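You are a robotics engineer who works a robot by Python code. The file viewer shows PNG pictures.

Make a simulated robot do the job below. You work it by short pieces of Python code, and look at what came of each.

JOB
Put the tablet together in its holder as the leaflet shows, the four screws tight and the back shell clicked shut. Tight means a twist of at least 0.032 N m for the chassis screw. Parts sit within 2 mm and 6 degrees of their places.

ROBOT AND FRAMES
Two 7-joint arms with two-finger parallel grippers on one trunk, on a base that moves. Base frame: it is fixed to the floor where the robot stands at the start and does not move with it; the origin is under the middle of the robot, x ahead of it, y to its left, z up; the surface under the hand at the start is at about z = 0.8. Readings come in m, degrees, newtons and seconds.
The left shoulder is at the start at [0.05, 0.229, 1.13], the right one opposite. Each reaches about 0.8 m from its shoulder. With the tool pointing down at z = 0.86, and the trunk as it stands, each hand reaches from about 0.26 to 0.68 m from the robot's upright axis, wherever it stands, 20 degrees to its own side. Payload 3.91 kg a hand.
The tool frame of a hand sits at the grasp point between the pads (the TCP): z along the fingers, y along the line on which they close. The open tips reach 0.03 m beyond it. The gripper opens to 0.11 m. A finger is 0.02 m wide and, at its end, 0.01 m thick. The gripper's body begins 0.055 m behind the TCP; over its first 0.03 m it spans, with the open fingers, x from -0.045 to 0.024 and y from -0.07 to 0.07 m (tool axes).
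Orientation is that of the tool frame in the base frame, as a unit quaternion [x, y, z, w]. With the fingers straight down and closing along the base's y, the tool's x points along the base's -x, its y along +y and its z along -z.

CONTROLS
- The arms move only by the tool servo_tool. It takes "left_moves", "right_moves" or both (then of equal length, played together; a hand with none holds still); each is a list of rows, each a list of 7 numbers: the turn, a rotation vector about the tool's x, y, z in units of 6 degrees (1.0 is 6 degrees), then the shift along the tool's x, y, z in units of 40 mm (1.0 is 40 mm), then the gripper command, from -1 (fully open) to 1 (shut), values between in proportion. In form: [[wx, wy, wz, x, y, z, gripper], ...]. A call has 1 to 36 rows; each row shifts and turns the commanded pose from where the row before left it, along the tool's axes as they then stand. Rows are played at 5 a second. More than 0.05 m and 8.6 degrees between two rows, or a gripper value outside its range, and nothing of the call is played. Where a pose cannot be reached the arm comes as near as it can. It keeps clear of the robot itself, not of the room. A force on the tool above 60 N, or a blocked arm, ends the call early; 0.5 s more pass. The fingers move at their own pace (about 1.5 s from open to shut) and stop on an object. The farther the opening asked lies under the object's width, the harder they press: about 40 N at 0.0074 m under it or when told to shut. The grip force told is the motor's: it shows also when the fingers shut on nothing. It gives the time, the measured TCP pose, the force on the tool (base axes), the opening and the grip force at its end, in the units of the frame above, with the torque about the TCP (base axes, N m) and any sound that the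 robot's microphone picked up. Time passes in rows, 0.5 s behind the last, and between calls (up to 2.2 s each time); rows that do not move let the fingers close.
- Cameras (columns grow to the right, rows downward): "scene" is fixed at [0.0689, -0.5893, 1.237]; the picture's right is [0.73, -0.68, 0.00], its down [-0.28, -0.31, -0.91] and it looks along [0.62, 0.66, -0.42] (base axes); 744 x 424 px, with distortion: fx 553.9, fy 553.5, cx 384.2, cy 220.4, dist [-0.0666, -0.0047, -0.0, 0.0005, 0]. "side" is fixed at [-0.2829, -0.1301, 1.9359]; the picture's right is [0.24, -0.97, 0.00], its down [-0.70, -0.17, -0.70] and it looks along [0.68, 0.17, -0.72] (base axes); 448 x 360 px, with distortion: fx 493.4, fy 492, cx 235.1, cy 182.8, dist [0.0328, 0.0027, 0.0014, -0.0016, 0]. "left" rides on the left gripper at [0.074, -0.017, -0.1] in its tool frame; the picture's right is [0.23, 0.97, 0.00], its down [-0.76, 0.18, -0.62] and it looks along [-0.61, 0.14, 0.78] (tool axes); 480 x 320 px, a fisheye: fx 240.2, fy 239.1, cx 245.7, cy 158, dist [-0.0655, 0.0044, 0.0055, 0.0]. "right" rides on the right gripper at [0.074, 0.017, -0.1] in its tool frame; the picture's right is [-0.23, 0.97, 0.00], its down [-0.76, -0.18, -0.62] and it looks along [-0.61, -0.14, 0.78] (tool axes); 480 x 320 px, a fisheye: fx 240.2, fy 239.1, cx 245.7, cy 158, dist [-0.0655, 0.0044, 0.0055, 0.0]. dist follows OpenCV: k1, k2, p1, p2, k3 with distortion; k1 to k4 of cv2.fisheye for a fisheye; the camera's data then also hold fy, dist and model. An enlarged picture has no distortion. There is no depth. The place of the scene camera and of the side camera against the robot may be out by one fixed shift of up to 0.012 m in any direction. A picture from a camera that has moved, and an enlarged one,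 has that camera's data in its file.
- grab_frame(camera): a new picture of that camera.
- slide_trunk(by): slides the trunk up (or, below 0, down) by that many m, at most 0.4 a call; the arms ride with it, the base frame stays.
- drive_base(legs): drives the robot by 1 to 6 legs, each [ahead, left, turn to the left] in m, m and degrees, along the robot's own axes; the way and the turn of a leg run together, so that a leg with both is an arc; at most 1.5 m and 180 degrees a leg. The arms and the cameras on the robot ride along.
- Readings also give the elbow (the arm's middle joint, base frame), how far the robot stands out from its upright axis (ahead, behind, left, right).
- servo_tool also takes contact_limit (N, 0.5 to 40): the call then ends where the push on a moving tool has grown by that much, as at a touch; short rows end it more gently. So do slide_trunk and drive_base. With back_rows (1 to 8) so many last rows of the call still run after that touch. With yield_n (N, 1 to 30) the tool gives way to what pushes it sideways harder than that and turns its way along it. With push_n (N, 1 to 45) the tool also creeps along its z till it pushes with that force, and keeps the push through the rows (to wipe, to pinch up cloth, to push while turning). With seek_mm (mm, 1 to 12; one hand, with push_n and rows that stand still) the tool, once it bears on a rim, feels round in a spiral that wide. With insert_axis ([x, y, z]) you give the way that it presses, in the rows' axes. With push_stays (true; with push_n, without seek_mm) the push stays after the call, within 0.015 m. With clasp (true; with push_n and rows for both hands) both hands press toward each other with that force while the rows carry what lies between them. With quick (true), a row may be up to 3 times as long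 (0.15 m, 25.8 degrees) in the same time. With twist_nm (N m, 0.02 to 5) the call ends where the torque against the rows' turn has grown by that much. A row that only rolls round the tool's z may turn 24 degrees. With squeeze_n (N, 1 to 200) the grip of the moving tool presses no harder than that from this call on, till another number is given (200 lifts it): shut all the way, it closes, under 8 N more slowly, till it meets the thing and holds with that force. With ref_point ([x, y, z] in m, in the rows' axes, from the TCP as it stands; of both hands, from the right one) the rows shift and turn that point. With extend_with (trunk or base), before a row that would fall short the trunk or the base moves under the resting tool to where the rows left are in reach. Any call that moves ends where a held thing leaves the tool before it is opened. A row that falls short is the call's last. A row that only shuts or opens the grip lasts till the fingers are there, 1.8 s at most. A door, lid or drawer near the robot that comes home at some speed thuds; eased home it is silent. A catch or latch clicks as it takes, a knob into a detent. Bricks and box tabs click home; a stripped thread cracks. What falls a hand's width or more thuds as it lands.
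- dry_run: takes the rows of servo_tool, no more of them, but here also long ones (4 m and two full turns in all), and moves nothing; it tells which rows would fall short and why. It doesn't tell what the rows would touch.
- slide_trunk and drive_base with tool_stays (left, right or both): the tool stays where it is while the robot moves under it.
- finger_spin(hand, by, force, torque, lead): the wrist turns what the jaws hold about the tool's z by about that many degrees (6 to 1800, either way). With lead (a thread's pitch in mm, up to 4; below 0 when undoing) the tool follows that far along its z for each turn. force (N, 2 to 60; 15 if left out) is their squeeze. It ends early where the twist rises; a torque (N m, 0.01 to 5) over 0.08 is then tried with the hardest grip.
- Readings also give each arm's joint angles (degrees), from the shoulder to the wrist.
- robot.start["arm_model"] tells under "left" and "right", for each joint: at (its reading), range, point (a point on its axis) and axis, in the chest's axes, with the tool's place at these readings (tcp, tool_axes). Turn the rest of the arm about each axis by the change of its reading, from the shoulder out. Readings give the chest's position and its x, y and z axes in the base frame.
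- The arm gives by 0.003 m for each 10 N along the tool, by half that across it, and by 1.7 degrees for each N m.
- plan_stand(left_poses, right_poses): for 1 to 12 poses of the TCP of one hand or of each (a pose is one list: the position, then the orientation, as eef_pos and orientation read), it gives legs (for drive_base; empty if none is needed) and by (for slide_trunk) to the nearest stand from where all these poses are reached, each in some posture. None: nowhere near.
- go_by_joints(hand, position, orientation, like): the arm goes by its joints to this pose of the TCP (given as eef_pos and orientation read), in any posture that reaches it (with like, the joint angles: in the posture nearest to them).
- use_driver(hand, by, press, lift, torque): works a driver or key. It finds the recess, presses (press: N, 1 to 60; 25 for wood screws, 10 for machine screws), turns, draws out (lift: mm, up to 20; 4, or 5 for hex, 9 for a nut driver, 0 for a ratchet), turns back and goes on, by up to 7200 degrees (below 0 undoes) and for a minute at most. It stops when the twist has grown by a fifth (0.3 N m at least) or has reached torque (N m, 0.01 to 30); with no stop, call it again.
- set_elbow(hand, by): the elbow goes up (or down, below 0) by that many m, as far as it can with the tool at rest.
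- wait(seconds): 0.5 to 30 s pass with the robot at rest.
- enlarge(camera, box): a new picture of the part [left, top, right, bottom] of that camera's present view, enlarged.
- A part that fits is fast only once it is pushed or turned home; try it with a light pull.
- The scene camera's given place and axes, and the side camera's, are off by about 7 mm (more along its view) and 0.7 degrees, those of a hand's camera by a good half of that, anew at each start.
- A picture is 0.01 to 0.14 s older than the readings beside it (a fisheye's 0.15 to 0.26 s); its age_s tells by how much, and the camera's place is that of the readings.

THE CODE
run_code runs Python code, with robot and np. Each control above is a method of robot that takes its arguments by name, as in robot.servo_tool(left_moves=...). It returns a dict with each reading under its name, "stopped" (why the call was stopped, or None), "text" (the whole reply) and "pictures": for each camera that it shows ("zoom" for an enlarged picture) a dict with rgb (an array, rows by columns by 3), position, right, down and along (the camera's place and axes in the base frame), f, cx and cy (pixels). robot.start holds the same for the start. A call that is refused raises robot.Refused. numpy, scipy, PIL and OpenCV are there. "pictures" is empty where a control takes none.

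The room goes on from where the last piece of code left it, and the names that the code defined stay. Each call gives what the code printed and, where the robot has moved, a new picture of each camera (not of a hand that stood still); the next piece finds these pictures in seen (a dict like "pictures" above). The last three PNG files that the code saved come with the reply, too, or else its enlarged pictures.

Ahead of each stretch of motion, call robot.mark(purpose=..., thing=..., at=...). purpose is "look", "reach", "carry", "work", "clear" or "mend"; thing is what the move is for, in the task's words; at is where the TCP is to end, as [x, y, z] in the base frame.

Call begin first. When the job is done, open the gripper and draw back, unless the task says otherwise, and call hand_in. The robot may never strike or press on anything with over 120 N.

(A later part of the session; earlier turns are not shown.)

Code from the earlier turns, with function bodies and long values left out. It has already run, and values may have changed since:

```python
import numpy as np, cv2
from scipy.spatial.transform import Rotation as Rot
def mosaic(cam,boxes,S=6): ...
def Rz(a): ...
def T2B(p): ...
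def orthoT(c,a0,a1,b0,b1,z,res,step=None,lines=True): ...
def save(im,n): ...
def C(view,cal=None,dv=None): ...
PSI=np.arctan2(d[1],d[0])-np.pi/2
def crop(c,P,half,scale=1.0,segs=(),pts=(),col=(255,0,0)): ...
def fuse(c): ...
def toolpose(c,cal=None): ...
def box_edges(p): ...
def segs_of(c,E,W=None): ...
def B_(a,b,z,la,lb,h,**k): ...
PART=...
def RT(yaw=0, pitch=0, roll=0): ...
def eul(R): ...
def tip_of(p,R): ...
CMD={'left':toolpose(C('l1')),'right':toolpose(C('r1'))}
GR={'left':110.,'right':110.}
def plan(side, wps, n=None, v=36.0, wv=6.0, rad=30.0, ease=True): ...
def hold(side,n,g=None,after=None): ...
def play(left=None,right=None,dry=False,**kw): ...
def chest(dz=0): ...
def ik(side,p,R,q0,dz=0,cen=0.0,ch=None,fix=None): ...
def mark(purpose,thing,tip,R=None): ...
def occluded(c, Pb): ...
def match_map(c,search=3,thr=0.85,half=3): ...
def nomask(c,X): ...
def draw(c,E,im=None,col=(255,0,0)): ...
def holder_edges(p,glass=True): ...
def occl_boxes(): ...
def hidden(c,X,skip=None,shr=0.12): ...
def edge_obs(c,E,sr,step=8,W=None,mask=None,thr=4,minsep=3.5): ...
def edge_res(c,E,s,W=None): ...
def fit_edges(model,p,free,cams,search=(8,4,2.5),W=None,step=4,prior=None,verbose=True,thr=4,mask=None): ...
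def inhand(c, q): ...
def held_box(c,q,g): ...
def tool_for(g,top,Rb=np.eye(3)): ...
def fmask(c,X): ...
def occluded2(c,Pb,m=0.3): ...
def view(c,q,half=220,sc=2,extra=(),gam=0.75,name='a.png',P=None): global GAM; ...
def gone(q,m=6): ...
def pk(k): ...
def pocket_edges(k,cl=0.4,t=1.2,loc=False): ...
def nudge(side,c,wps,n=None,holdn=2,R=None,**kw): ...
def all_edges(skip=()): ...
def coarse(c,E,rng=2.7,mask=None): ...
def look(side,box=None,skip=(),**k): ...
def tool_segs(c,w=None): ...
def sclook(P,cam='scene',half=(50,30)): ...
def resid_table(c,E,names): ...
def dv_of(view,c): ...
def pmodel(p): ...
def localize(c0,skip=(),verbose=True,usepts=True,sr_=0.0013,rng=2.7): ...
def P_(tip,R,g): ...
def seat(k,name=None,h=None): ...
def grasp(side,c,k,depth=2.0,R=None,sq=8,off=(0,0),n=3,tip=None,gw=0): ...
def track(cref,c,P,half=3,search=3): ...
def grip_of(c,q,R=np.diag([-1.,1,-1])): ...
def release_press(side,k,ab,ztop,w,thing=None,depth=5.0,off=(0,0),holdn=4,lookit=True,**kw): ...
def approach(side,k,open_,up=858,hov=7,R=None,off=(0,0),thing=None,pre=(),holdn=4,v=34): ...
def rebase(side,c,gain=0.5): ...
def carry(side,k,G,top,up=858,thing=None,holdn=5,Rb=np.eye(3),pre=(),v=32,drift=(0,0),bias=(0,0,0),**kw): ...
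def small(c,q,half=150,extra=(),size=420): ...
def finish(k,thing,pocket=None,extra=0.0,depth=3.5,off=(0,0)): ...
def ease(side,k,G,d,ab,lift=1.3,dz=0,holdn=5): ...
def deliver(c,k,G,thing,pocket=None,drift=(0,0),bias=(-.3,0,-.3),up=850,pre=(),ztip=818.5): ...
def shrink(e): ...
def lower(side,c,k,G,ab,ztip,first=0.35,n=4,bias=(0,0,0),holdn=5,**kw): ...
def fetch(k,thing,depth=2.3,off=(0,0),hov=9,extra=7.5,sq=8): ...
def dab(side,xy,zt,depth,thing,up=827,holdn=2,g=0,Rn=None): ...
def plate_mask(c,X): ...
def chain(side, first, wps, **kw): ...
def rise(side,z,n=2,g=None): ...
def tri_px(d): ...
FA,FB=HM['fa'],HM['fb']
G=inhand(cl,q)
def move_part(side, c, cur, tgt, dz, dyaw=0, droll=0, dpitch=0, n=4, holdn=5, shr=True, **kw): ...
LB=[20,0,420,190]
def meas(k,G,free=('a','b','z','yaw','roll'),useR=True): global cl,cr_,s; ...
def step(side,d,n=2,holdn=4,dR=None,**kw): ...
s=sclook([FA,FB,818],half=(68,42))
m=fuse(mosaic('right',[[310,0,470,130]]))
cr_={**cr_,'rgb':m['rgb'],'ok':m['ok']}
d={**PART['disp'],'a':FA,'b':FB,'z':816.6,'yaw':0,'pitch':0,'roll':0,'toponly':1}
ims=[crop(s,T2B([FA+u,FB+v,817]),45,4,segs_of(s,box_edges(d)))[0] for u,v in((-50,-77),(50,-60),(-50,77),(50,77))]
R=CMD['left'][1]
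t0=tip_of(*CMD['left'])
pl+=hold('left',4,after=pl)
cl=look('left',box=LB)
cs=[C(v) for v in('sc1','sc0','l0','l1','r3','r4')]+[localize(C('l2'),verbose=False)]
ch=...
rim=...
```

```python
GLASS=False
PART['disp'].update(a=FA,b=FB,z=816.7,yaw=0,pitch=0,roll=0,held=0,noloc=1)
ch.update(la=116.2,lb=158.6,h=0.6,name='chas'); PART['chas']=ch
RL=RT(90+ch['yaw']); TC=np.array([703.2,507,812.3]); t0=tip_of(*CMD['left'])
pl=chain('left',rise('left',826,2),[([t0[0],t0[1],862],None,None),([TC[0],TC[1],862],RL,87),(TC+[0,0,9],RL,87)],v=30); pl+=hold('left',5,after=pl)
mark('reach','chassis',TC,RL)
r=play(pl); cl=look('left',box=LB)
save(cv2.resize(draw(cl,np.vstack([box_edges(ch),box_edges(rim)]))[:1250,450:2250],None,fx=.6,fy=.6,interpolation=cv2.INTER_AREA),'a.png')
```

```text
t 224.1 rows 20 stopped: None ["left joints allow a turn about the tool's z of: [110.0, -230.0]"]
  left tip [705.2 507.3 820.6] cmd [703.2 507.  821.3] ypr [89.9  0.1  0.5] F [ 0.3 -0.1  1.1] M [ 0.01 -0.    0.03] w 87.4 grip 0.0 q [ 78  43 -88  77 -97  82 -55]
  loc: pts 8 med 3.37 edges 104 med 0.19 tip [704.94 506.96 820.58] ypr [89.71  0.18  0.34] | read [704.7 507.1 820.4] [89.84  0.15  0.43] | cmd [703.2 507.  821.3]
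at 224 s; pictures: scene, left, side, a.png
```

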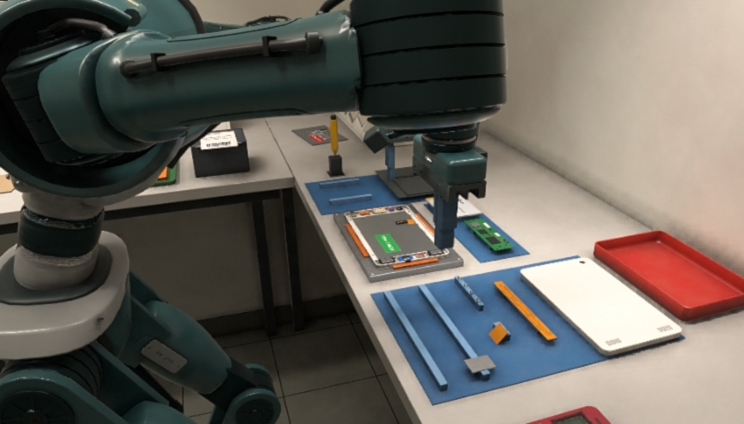

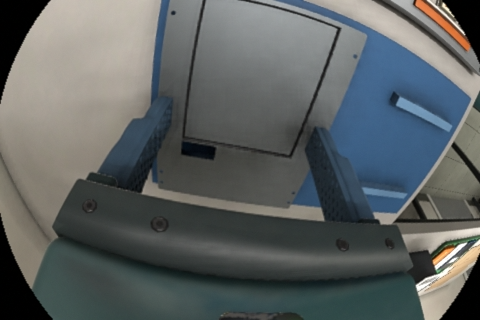

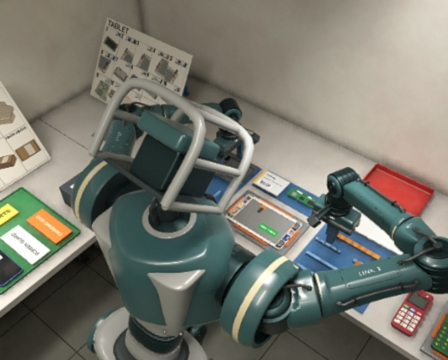

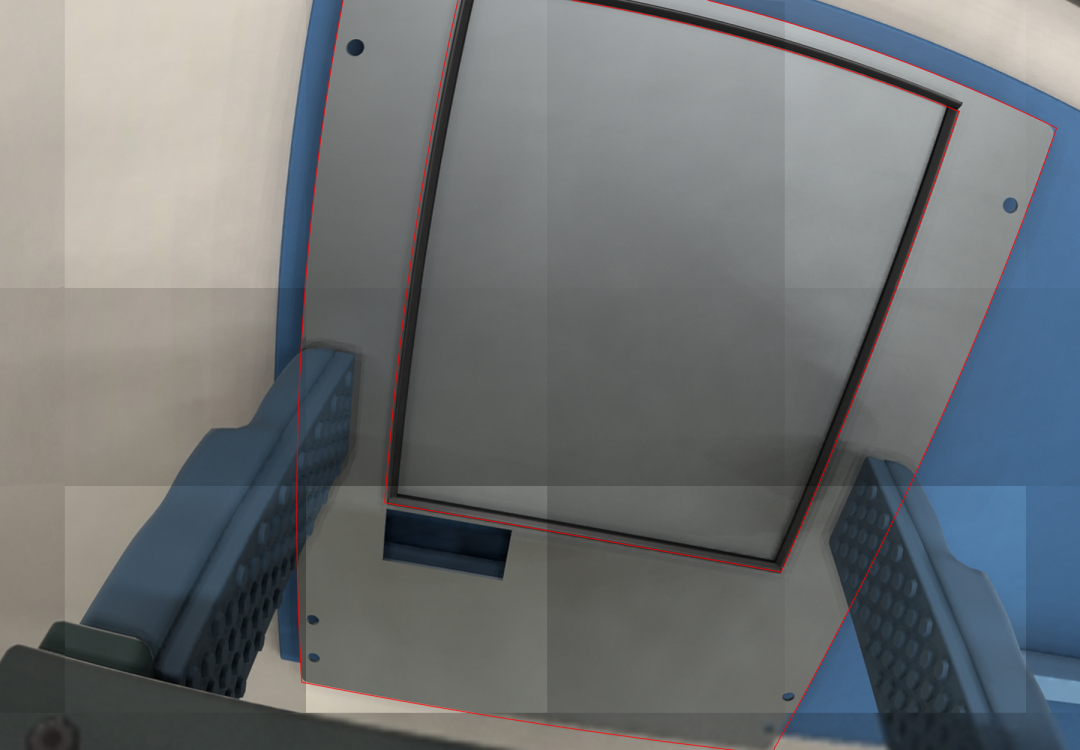

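```python
import inspect
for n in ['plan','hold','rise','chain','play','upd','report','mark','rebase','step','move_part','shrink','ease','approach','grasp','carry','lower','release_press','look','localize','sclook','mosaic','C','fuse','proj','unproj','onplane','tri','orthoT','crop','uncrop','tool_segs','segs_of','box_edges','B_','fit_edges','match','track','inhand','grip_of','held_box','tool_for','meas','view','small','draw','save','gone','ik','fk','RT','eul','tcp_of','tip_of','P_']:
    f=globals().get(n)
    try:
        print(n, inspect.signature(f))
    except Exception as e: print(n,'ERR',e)
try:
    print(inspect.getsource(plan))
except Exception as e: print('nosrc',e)
print(CMD, GR, LB)
print(PART)
im=robot.grab_frame(camera='scene')['pictures']['scene']['rgb']
save(im,'s.png')
```

```text
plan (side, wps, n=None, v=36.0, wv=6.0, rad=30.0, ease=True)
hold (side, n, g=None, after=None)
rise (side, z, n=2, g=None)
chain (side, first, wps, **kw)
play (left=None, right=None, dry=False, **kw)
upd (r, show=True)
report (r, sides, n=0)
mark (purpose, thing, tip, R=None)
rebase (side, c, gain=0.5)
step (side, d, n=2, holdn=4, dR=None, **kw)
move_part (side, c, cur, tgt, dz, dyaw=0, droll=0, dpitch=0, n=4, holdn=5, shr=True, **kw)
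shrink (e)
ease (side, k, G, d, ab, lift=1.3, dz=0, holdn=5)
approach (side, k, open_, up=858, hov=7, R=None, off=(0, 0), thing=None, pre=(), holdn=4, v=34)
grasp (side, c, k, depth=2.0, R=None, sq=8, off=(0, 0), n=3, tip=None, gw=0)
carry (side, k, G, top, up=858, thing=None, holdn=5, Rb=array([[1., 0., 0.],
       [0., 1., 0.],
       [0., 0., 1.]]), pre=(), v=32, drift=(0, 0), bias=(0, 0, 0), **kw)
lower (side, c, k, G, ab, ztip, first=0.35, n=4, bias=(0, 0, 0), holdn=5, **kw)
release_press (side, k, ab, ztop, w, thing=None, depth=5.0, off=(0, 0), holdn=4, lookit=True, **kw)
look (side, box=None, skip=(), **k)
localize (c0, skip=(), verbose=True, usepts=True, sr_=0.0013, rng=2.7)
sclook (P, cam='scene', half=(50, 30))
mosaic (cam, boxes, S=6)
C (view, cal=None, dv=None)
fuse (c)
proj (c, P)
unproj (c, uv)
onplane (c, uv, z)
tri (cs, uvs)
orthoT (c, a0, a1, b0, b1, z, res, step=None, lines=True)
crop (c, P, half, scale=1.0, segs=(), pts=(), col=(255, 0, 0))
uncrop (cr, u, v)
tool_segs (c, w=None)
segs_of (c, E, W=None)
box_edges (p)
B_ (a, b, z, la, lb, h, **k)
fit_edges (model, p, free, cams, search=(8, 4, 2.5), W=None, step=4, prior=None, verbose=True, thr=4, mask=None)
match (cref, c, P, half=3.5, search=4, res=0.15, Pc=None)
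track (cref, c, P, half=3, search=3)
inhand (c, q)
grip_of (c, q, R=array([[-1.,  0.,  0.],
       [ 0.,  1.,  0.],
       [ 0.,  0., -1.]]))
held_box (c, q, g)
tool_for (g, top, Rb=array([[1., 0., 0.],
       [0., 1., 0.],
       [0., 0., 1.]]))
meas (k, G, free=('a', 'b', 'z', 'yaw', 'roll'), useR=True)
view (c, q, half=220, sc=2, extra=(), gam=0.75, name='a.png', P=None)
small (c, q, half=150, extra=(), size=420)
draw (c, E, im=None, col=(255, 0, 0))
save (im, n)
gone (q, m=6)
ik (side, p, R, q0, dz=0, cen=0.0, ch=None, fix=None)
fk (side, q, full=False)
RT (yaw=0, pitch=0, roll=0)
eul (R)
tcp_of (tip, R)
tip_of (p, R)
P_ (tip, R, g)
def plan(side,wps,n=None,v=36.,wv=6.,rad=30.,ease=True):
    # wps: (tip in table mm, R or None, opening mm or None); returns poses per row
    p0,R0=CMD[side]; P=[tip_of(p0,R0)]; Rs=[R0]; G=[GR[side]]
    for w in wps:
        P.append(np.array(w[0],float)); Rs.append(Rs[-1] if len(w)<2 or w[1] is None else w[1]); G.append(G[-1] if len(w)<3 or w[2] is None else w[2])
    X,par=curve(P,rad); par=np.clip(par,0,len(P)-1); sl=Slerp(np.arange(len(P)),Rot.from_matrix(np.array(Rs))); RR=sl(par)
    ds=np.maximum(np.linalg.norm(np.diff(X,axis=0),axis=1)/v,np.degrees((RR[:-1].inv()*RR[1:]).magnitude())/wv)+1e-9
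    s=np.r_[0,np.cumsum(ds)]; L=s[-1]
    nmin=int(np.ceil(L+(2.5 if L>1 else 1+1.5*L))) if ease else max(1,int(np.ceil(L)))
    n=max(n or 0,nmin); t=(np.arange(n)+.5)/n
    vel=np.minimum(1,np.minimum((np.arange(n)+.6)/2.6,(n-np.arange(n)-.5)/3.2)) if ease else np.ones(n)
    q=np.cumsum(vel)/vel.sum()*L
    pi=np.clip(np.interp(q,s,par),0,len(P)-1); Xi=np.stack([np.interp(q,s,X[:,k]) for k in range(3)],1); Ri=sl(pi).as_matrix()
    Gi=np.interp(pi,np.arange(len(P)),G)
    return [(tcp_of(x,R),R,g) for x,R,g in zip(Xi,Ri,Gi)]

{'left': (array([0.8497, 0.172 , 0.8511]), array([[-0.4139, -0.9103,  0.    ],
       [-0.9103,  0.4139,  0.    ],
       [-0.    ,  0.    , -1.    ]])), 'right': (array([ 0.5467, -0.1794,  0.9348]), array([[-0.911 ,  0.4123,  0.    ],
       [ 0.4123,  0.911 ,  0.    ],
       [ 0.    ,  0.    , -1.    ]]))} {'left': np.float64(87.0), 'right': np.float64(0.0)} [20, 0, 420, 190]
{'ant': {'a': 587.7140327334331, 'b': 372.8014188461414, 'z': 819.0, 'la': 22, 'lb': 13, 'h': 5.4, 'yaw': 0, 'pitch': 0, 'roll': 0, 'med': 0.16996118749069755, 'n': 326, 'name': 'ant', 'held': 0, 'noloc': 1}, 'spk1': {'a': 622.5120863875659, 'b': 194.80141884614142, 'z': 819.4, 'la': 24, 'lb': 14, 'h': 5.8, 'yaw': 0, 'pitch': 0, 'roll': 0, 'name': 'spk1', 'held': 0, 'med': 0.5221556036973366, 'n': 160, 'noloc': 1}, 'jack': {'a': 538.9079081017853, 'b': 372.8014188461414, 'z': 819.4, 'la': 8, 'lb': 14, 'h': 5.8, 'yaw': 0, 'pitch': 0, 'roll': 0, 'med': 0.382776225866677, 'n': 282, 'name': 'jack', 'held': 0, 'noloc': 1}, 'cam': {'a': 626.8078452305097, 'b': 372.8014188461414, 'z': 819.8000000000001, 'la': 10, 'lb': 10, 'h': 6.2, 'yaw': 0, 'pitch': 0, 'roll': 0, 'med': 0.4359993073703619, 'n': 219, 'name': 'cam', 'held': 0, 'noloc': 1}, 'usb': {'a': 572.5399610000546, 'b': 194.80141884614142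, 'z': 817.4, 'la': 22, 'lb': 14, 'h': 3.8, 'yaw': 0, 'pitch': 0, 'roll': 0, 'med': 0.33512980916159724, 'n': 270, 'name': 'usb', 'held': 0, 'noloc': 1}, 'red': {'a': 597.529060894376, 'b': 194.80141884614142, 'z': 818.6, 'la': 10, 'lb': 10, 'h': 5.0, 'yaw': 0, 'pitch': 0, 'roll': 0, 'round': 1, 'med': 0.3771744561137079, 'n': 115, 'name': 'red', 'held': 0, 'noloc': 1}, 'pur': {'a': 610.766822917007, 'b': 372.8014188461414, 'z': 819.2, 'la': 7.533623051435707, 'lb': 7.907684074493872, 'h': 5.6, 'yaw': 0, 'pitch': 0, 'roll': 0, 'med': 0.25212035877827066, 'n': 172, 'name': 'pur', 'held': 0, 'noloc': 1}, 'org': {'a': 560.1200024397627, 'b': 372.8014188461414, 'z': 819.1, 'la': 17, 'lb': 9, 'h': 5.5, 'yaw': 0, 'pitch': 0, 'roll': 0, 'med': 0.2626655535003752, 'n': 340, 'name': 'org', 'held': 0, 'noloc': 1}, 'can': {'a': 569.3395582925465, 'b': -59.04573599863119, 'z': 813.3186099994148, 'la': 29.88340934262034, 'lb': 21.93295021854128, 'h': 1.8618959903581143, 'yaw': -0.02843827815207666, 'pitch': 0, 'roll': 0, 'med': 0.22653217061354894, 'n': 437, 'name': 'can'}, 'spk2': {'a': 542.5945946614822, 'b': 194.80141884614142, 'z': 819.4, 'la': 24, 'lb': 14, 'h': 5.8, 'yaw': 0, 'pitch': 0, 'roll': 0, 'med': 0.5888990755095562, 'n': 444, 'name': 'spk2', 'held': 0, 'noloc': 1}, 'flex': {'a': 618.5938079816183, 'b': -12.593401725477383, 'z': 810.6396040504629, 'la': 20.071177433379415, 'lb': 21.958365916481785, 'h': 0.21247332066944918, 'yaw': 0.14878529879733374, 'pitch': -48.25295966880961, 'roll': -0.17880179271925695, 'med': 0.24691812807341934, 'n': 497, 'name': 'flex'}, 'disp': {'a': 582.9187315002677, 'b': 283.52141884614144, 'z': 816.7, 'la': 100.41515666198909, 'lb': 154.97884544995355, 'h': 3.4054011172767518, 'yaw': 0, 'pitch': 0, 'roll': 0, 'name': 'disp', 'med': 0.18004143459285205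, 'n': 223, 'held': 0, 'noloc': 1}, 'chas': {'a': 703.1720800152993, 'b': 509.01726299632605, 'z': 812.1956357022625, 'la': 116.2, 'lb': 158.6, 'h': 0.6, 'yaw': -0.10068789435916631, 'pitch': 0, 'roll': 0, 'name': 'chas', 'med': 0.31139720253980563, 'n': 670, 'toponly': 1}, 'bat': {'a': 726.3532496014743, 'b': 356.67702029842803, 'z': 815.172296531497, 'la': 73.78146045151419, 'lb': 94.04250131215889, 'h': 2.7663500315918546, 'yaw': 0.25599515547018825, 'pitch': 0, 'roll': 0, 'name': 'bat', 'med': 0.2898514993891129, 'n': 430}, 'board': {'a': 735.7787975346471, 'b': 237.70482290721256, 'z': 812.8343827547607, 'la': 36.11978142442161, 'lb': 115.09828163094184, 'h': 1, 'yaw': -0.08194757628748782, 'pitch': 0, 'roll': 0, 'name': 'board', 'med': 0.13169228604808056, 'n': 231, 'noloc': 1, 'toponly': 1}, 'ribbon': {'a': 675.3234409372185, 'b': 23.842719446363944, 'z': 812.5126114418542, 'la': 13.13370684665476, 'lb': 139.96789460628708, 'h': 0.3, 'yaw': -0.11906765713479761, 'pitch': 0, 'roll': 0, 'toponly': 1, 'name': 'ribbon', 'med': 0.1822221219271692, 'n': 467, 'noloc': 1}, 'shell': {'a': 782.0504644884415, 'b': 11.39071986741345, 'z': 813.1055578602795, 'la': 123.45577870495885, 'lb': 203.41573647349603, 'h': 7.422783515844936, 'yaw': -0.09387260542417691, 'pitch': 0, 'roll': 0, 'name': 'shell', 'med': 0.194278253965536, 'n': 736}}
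at 224 s; pictures: s.png
```

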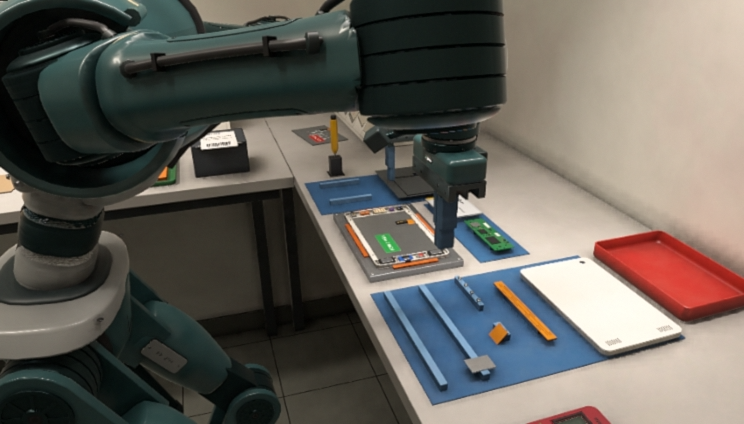

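```python
save(im[:50,:50],'s.png')
```

```text
at 224 s; pictures: s.png
```

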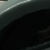

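```python
save(im[:50,:50],'s.png')
```

```text
at 224 s; pictures: s.png
```

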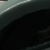

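```python
print(cl['rgb'].shape)
x=cl['rgb'][:1200,100:2600]
save(cv2.resize(x,None,fx=.7,fy=.7,interpolation=cv2.INTER_AREA),'a.png')
```

```text
(1920, 2880, 3)
at 224 s; pictures: a.png
```

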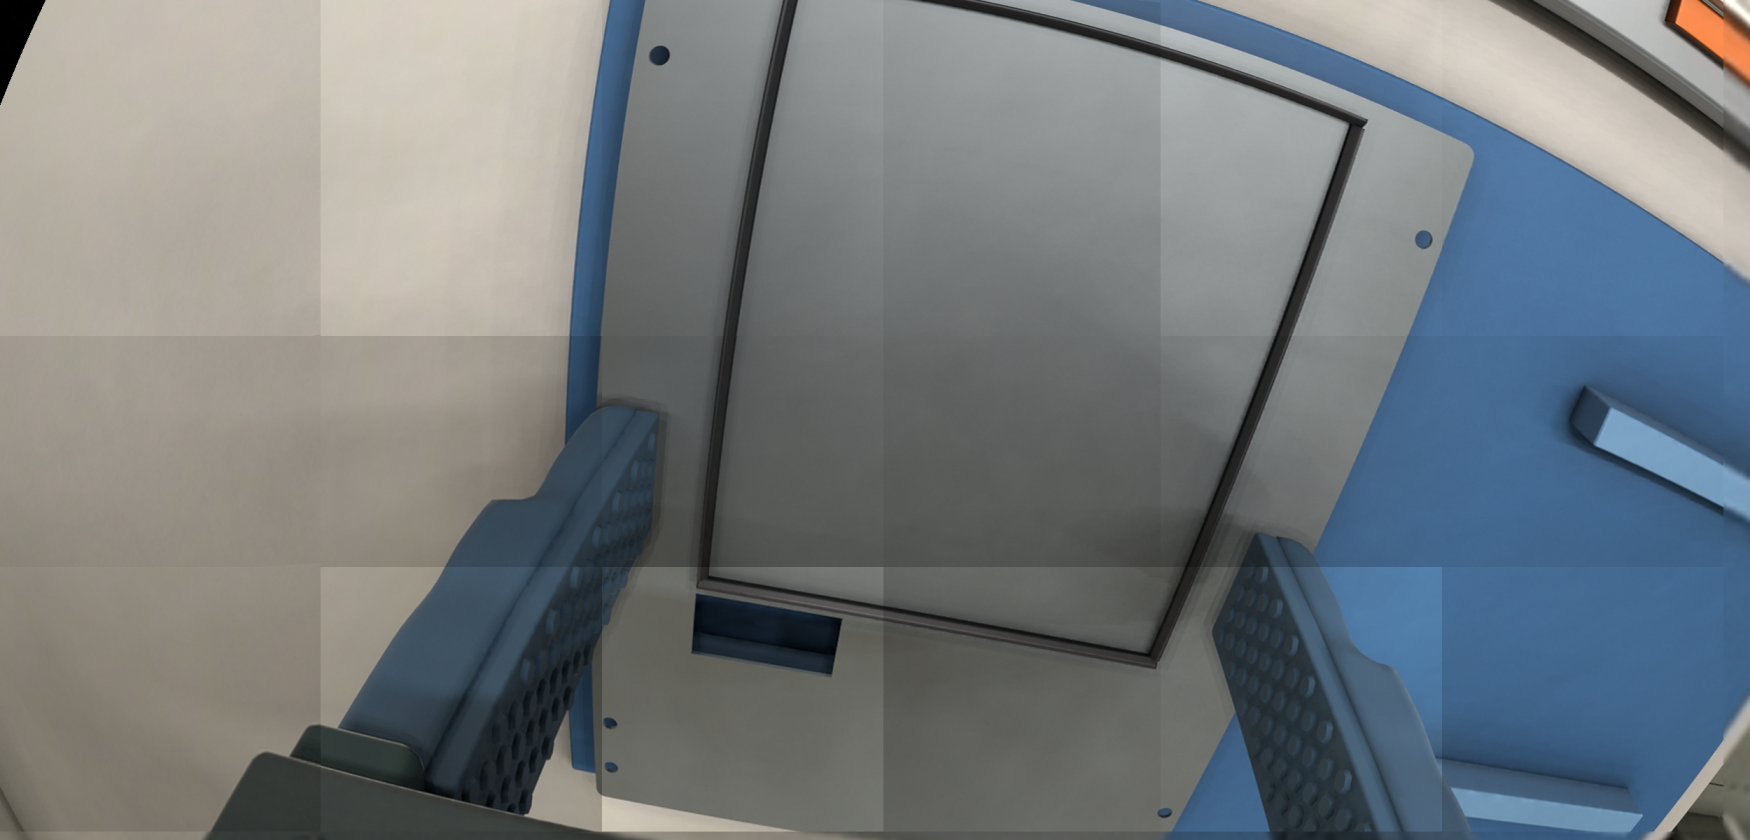

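```python
rebase('left',cl,0.6)
t=np.array([703.2,507,811.9]); 
pr=plan('left',[(t+[0,0,4],RL,None),(t,RL,None)],n=4,rad=2); pr+=hold('left',4,after=pr)
r=play(left=pr,squeeze_n=10)
cl=look('left',box=LB)
x=cl['rgb'][:1200,100:2600]
save(cv2.resize(x,None,fx=.7,fy=.7,interpolation=cv2.INTER_AREA),'a.png')
```

```text
t 225.8 rows 8 stopped: None ["left joints allow a turn about the tool's z of: [110.0, -230.0]"]
  left tip [702.8 508.2 812.6] cmd [703.2 507.  811.9] ypr [90.3 -0.2 -0.1] F [-1.   0.5  4.9] M [-0.01  0.04  0.01] w 87.4 grip 0.0 q [ 77  43 -88  77 -98  81 -55]
  loc: pts 8 med 2.77 edges 92 med 0.26 tip [703.42 507.52 813.22] ypr [90.06 -0.04 -0.13] | read [703.8 508.9 812.4] [90.21 -0.15 -0.05] | cmd [703.2 507.  811.9]
at 226 s; pictures: scene, left, side, a.png
```

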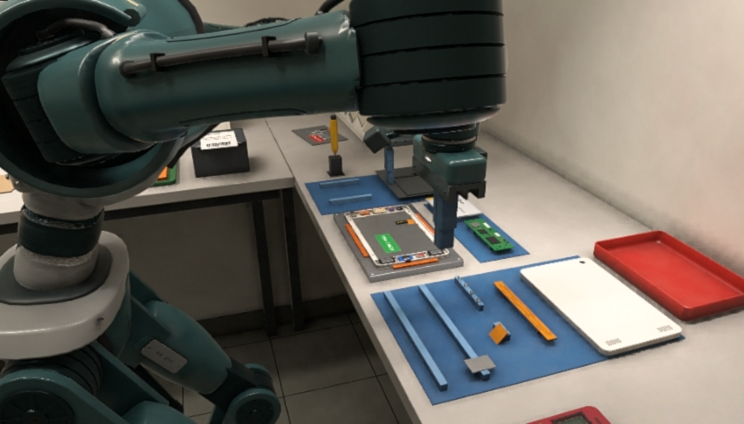

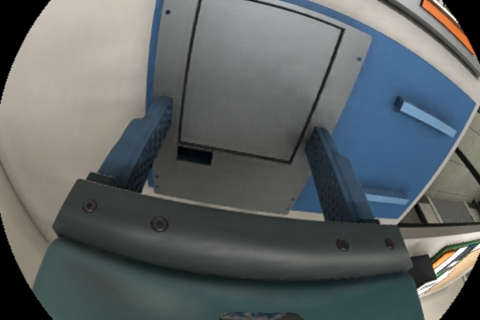

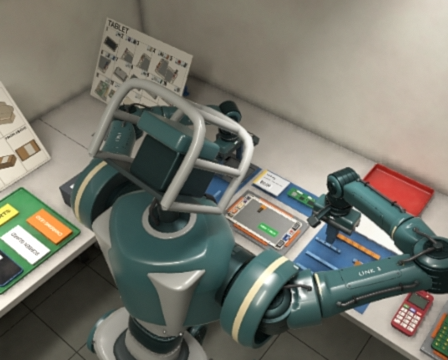

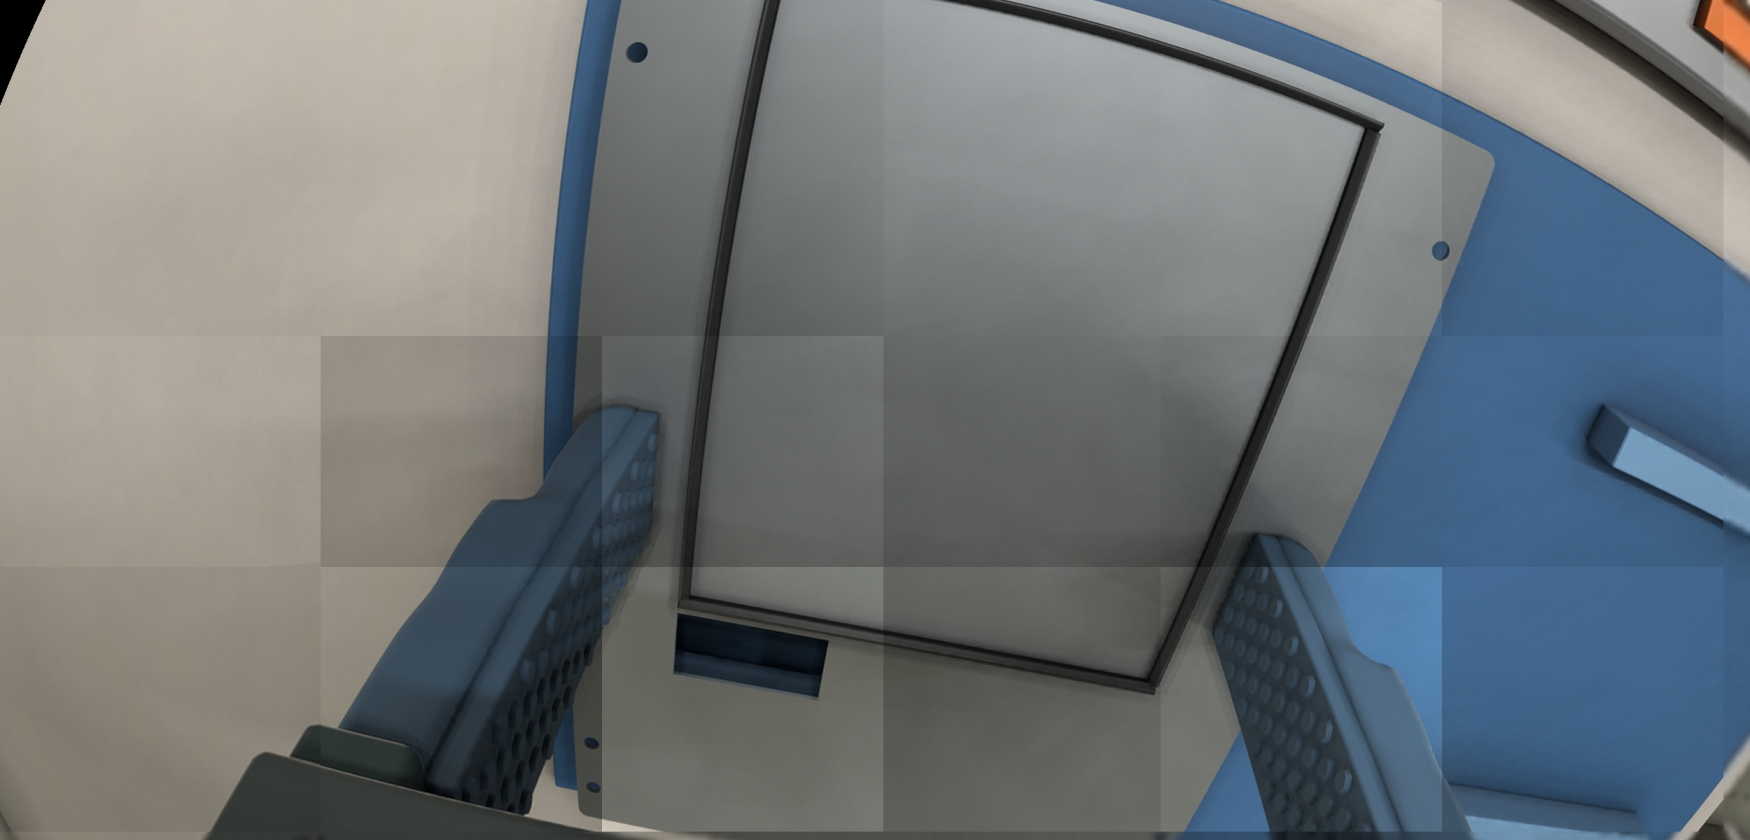

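```python
pr=hold('left',1,60); pr+=hold('left',1,0,after=pr); pr+=hold('left',2,after=pr)
r=play(left=pr,squeeze_n=12)
cl=look('left',box=LB)
x=cl['rgb'][:1200,100:2600]
save(cv2.resize(x,None,fx=.7,fy=.7,interpolation=cv2.INTER_AREA),'a.png')
```

```text
t 227.6 rows 4 stopped: None ["left joints allow a turn about the tool's z of: [110.0, -230.0]"]
  left tip [702.6 507.9 812.7] cmd [703.2 507.  811.9] ypr [90.3 -0.1 -0.1] F [-0.8  0.1  4.2] M [ 0.02  0.05 -0.01] w 77.6 grip 11.2 q [ 77  43 -88  77 -98  81 -55]
  loc: pts 8 med 1.25 edges 87 med 0.29 tip [703.08 507.33 813.67] ypr [90.07 -0.11 -0.05] | read [703.8 508.6 812.4] [90.21 -0.07 -0.03] | cmd [703.2 507.  811.9]
at 228 s; pictures: scene, left, side, a.png
```

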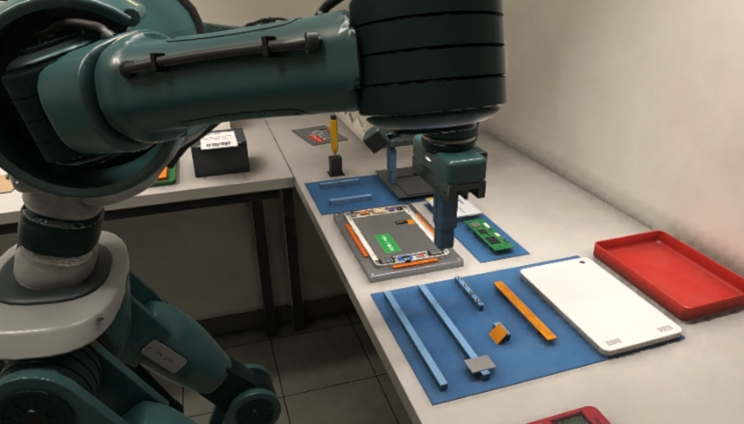

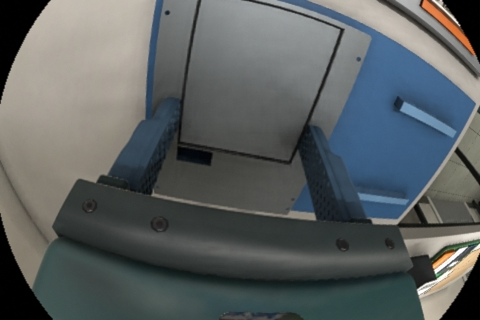

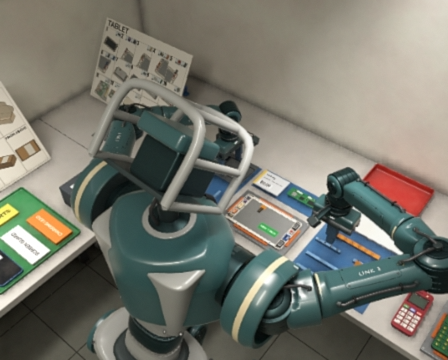

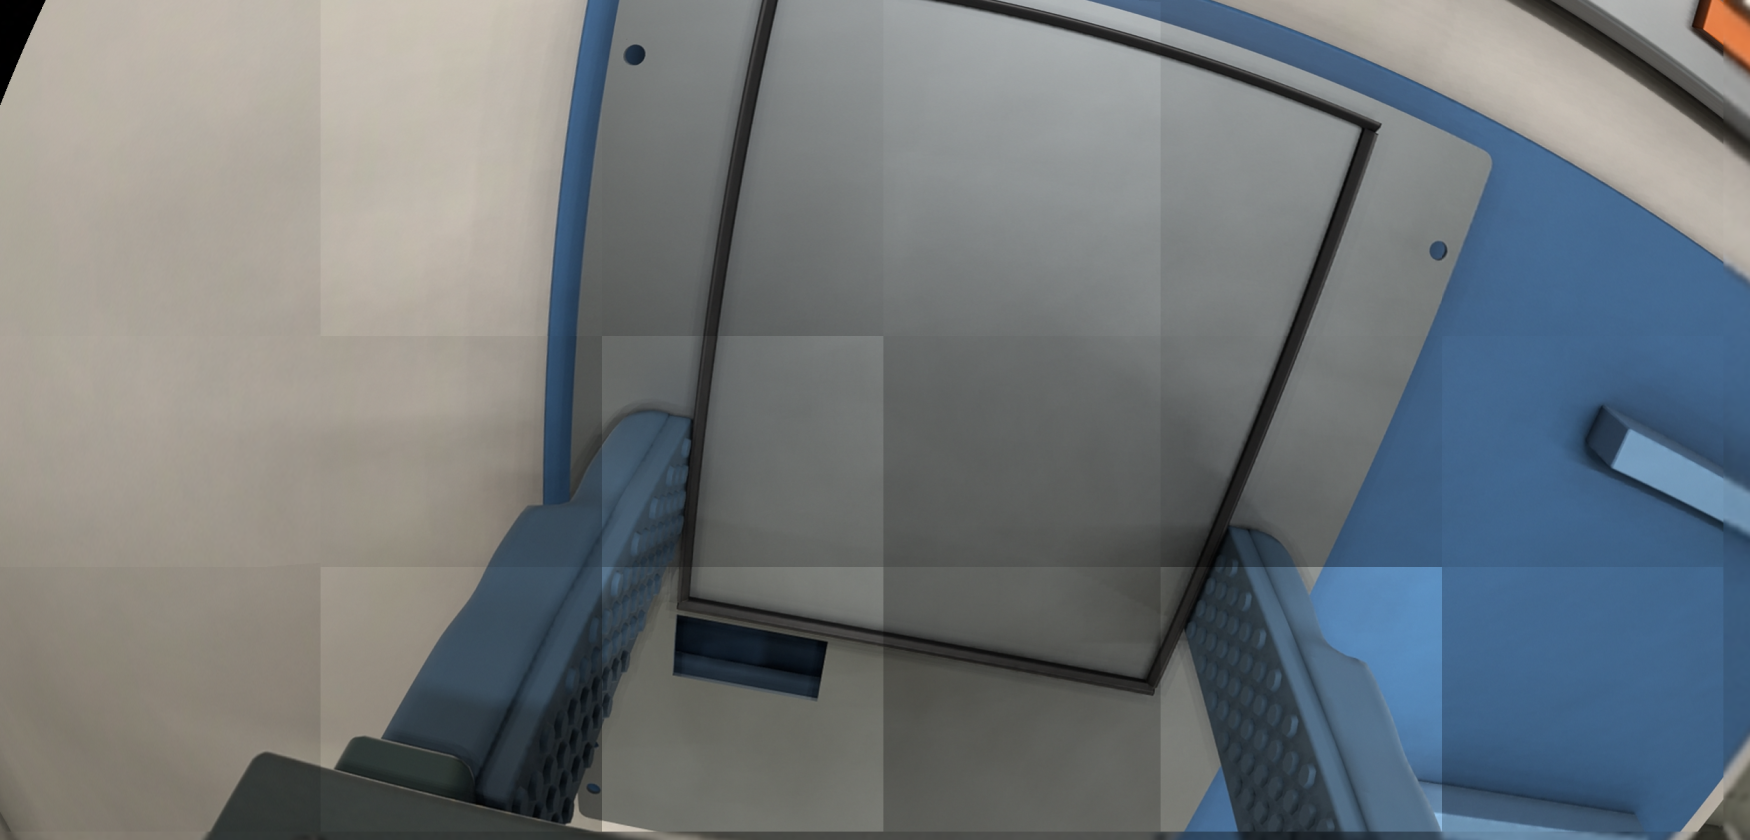

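```python
k='chas'; cg=cl
G=inhand(cl,PART[k]); print(G)
PART[k]['held']=1; gone(PART[k])
mark('carry','chassis',[FA,FB-2,817.6],RL)
pr=rise('left',838,n=5); pr+=hold('left',2,after=pr)
r=play(left=pr)
m=C(fuse(mosaic('left',[LB])))
x=m['rgb'][:1200,100:2600]
save(cv2.resize(x,None,fx=.7,fy=.7,interpolation=cv2.INTER_AREA),'a.png')
```

```text
{'R': array([[ 0.003 , -1.    , -0.0018],
       [-1.    , -0.003 , -0.0009],
       [ 0.0009,  0.0018, -1.    ]]), 't': array([-1.6884, -0.0977,  1.4821])}
t 229.1 rows 7 stopped: None ["left joints allow a turn about the tool's z of: [110.0, -230.0]"]
  left tip [702.9 506.9 836.7] cmd [703.2 507.  838. ] ypr [90.3 -0.1 -0.1] F [-0.7 -0.1  0. ] M [-0.01 -0.04 -0.01] w 77.6 grip 11.3 q [ 79  44 -87  79 -97  84 -54]
at 229 s; pictures: scene, left, side, a.png
```

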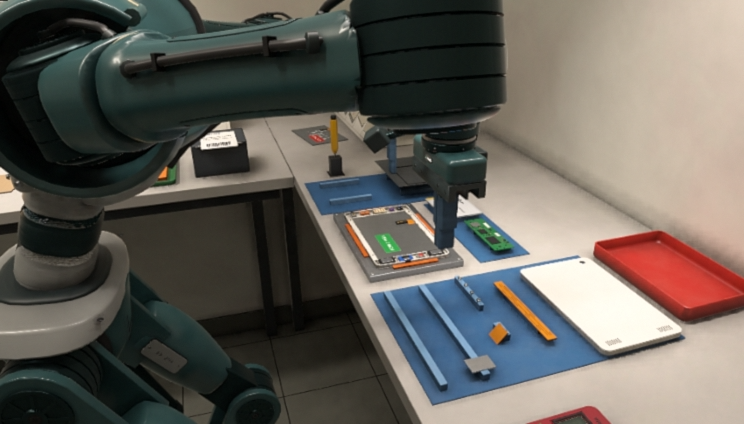

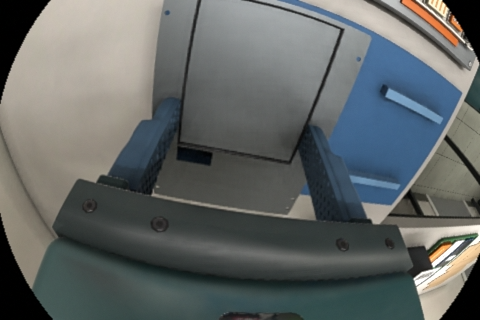

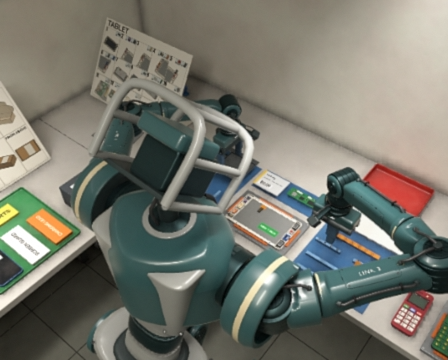

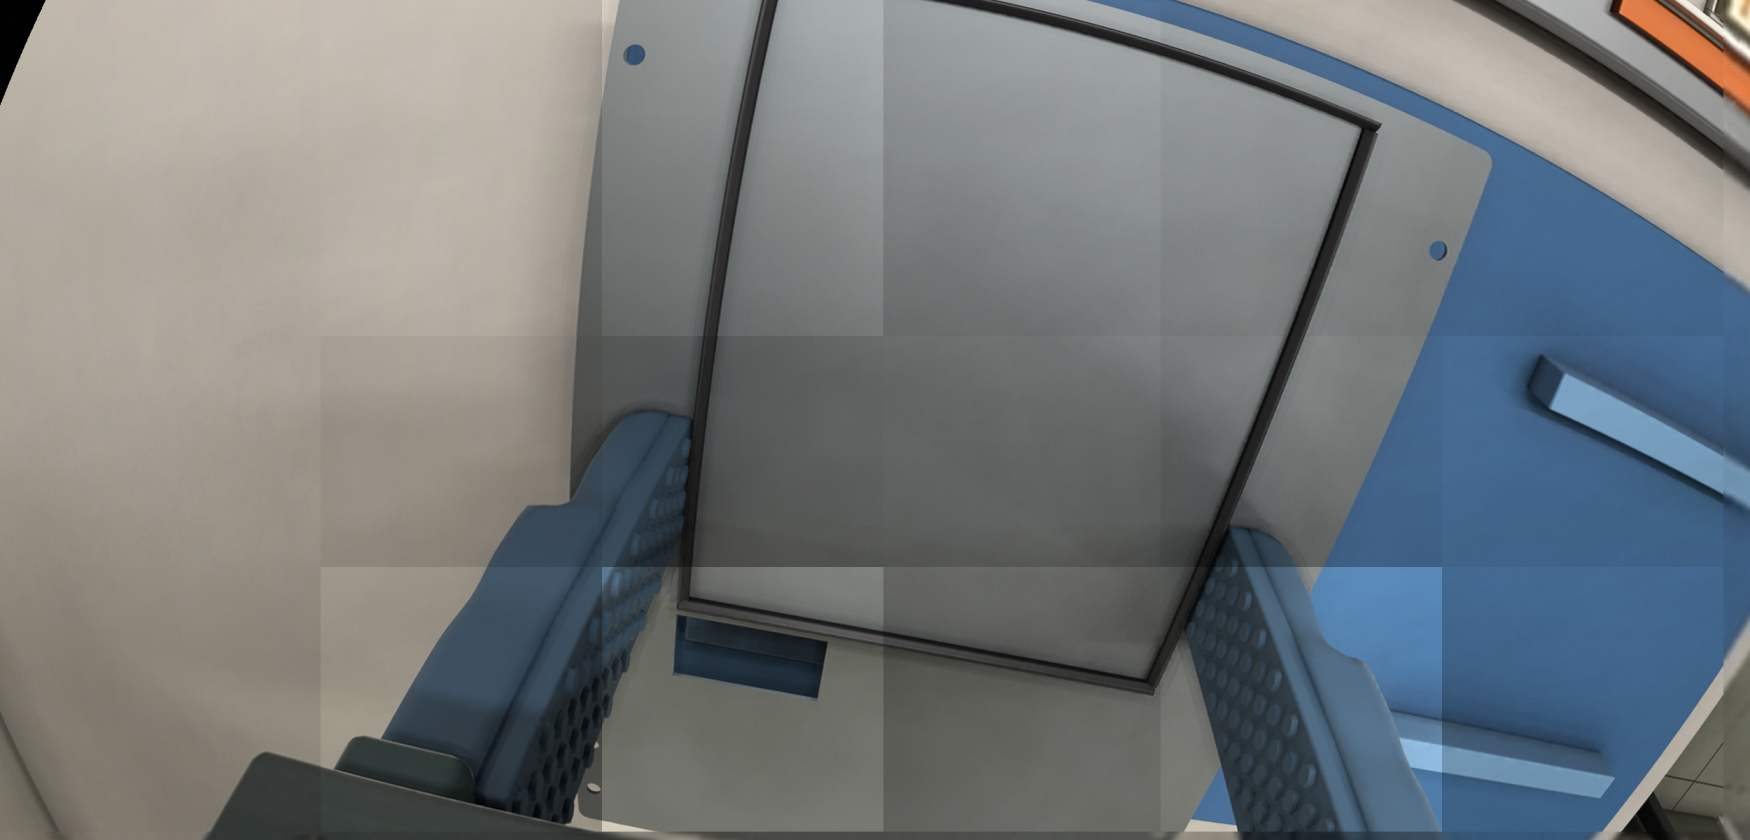

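```python
m=C(fuse(mosaic('left',[[20,0,420,215]])))
p,R=toolpose(m); m['tip']=tip_of(p,R); m['R']=R; print(m['tip'],eul(R))
G0=dict(R=np.array([[0,-1.,0],[-1,0,0],[0,0,-1]]),t=np.array([-1.7,0,0.3]))
q=held_box(m,PART['chas'],G0); print({k_:round(q[k_],2) for k_ in('a','b','z','yaw','pitch','roll')})
f=fit_edges(box_edges,q,['a','b','yaw','la','lb'],[m],search=(10,6,3),mask=fmask,step=8)
f2=fit_edges(box_edges,q,['a','b','yaw','z'],[m],search=(10,6,3),mask=fmask,step=8)
o=orthoT(m,q['a']-65,q['a']+65,q['b']-85,q['b']+85,q['z'],0.1,step=10,lines=False)
save(o,'a.png'); mh=m
```

```text
[703.3919 507.721  836.7609] [90.2606 -0.0627 -0.0121]
{'a': np.float64(703.38), 'b': np.float64(509.42), 'z': np.float64(836.46), 'yaw': np.float64(0.26), 'pitch': np.float64(-0.01), 'roll': np.float64(0.06)}
{'a': 703.33, 'b': 509.92, 'yaw': 0.22, 'la': 115.57, 'lb': 159.44, 'med': 0.08, 'n': 98}
{'a': 703.26, 'b': 509.47, 'yaw': 0.22, 'z': 835.78, 'med': 0.08, 'n': 97}
at 229 s; pictures: a.png
```

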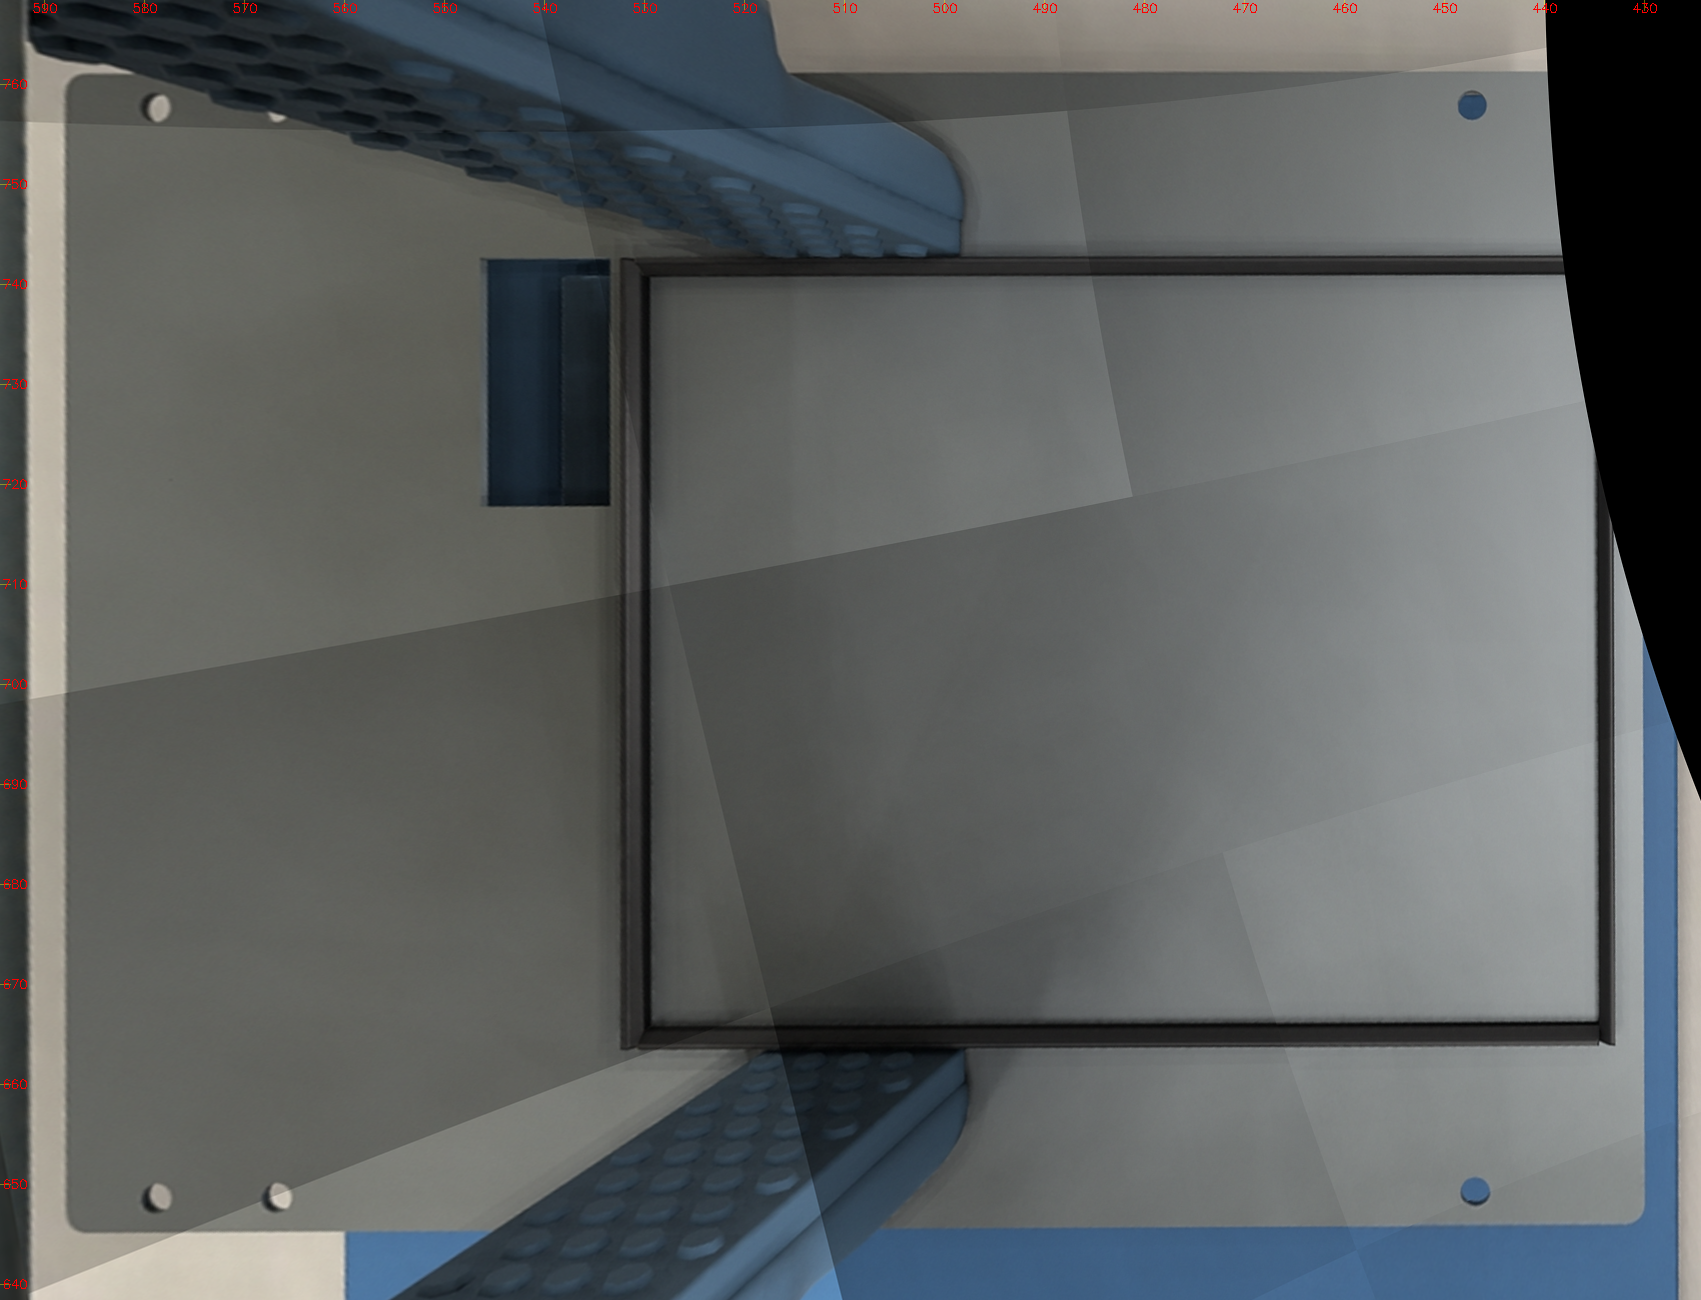

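```python
PART['chas'].update(la=115.6,lb=157.8)
q={**PART['chas'],'a':703.40,'b':509.0,'z':836.46,'yaw':0.21,'pitch':-0.01,'roll':0.06}
G=inhand(mh,q); print(G)
tip,R=tool_for(G,[FA,FB,825.5]); print(tip,eul(R))
pr=plan('left',[([tip[0],tip[1],842],R,None),(tip,R,None)],v=26); pr+=hold('left',5,after=pr)
r=play(left=pr)
hb,f1,f=meas('chas',G)
x=draw(cl,box_edges(hb))[:1200,100:2600]
save(cv2.resize(x,None,fx=.7,fy=.7,interpolation=cv2.INTER_AREA),'a.png')
```

```text
{'R': array([[ 0.0009, -1.    , -0.    ],
       [-1.    , -0.0009, -0.    ],
       [ 0.    ,  0.    , -1.    ]]), 't': array([-1.2786, -0.0138,  0.3023])}
[582.906  282.2428 825.8023] [90.0506 -0.0027 -0.0021]
t 232.8 rows 18 stopped: None ["left joints allow a turn about the tool's z of: [160.0, -200.0]"]
  left tip [582.5 281.  825.7] cmd [582.9 282.2 825.8] ypr [90.3 -0.1 -0.1] F [-0.1  0.3  0. ] M [-0.03  0.01 -0.01] w 77.6 grip 10.6 q [  77   24  -90  100 -103   86  -12]
  loc: pts 16 med 0.38 edges 199 med 0.40 tip [582.83 281.58 825.98] ypr [90.2 -0.1 -0.1] | read [583.2 281.7 825.5] [90.19 -0.06  0.02] | cmd [582.91 282.24 825.8 ]
  model {'a': np.float64(582.84), 'b': np.float64(282.86), 'z': np.float64(825.68), 'yaw': np.float64(0.15), 'pitch': np.float64(-0.09), 'roll': np.float64(0.1)}
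{'a': 582.77, 'b': 282.72, 'yaw': 0.15, 'med': 0.19, 'n': 95}
{'a': 582.6, 'b': 282.68, 'z': 825.36, 'yaw': 0.08, 'roll': 0.16, 'med': 0.32, 'n': 328}
at 233 s; pictures: scene, left, side, a.png
```

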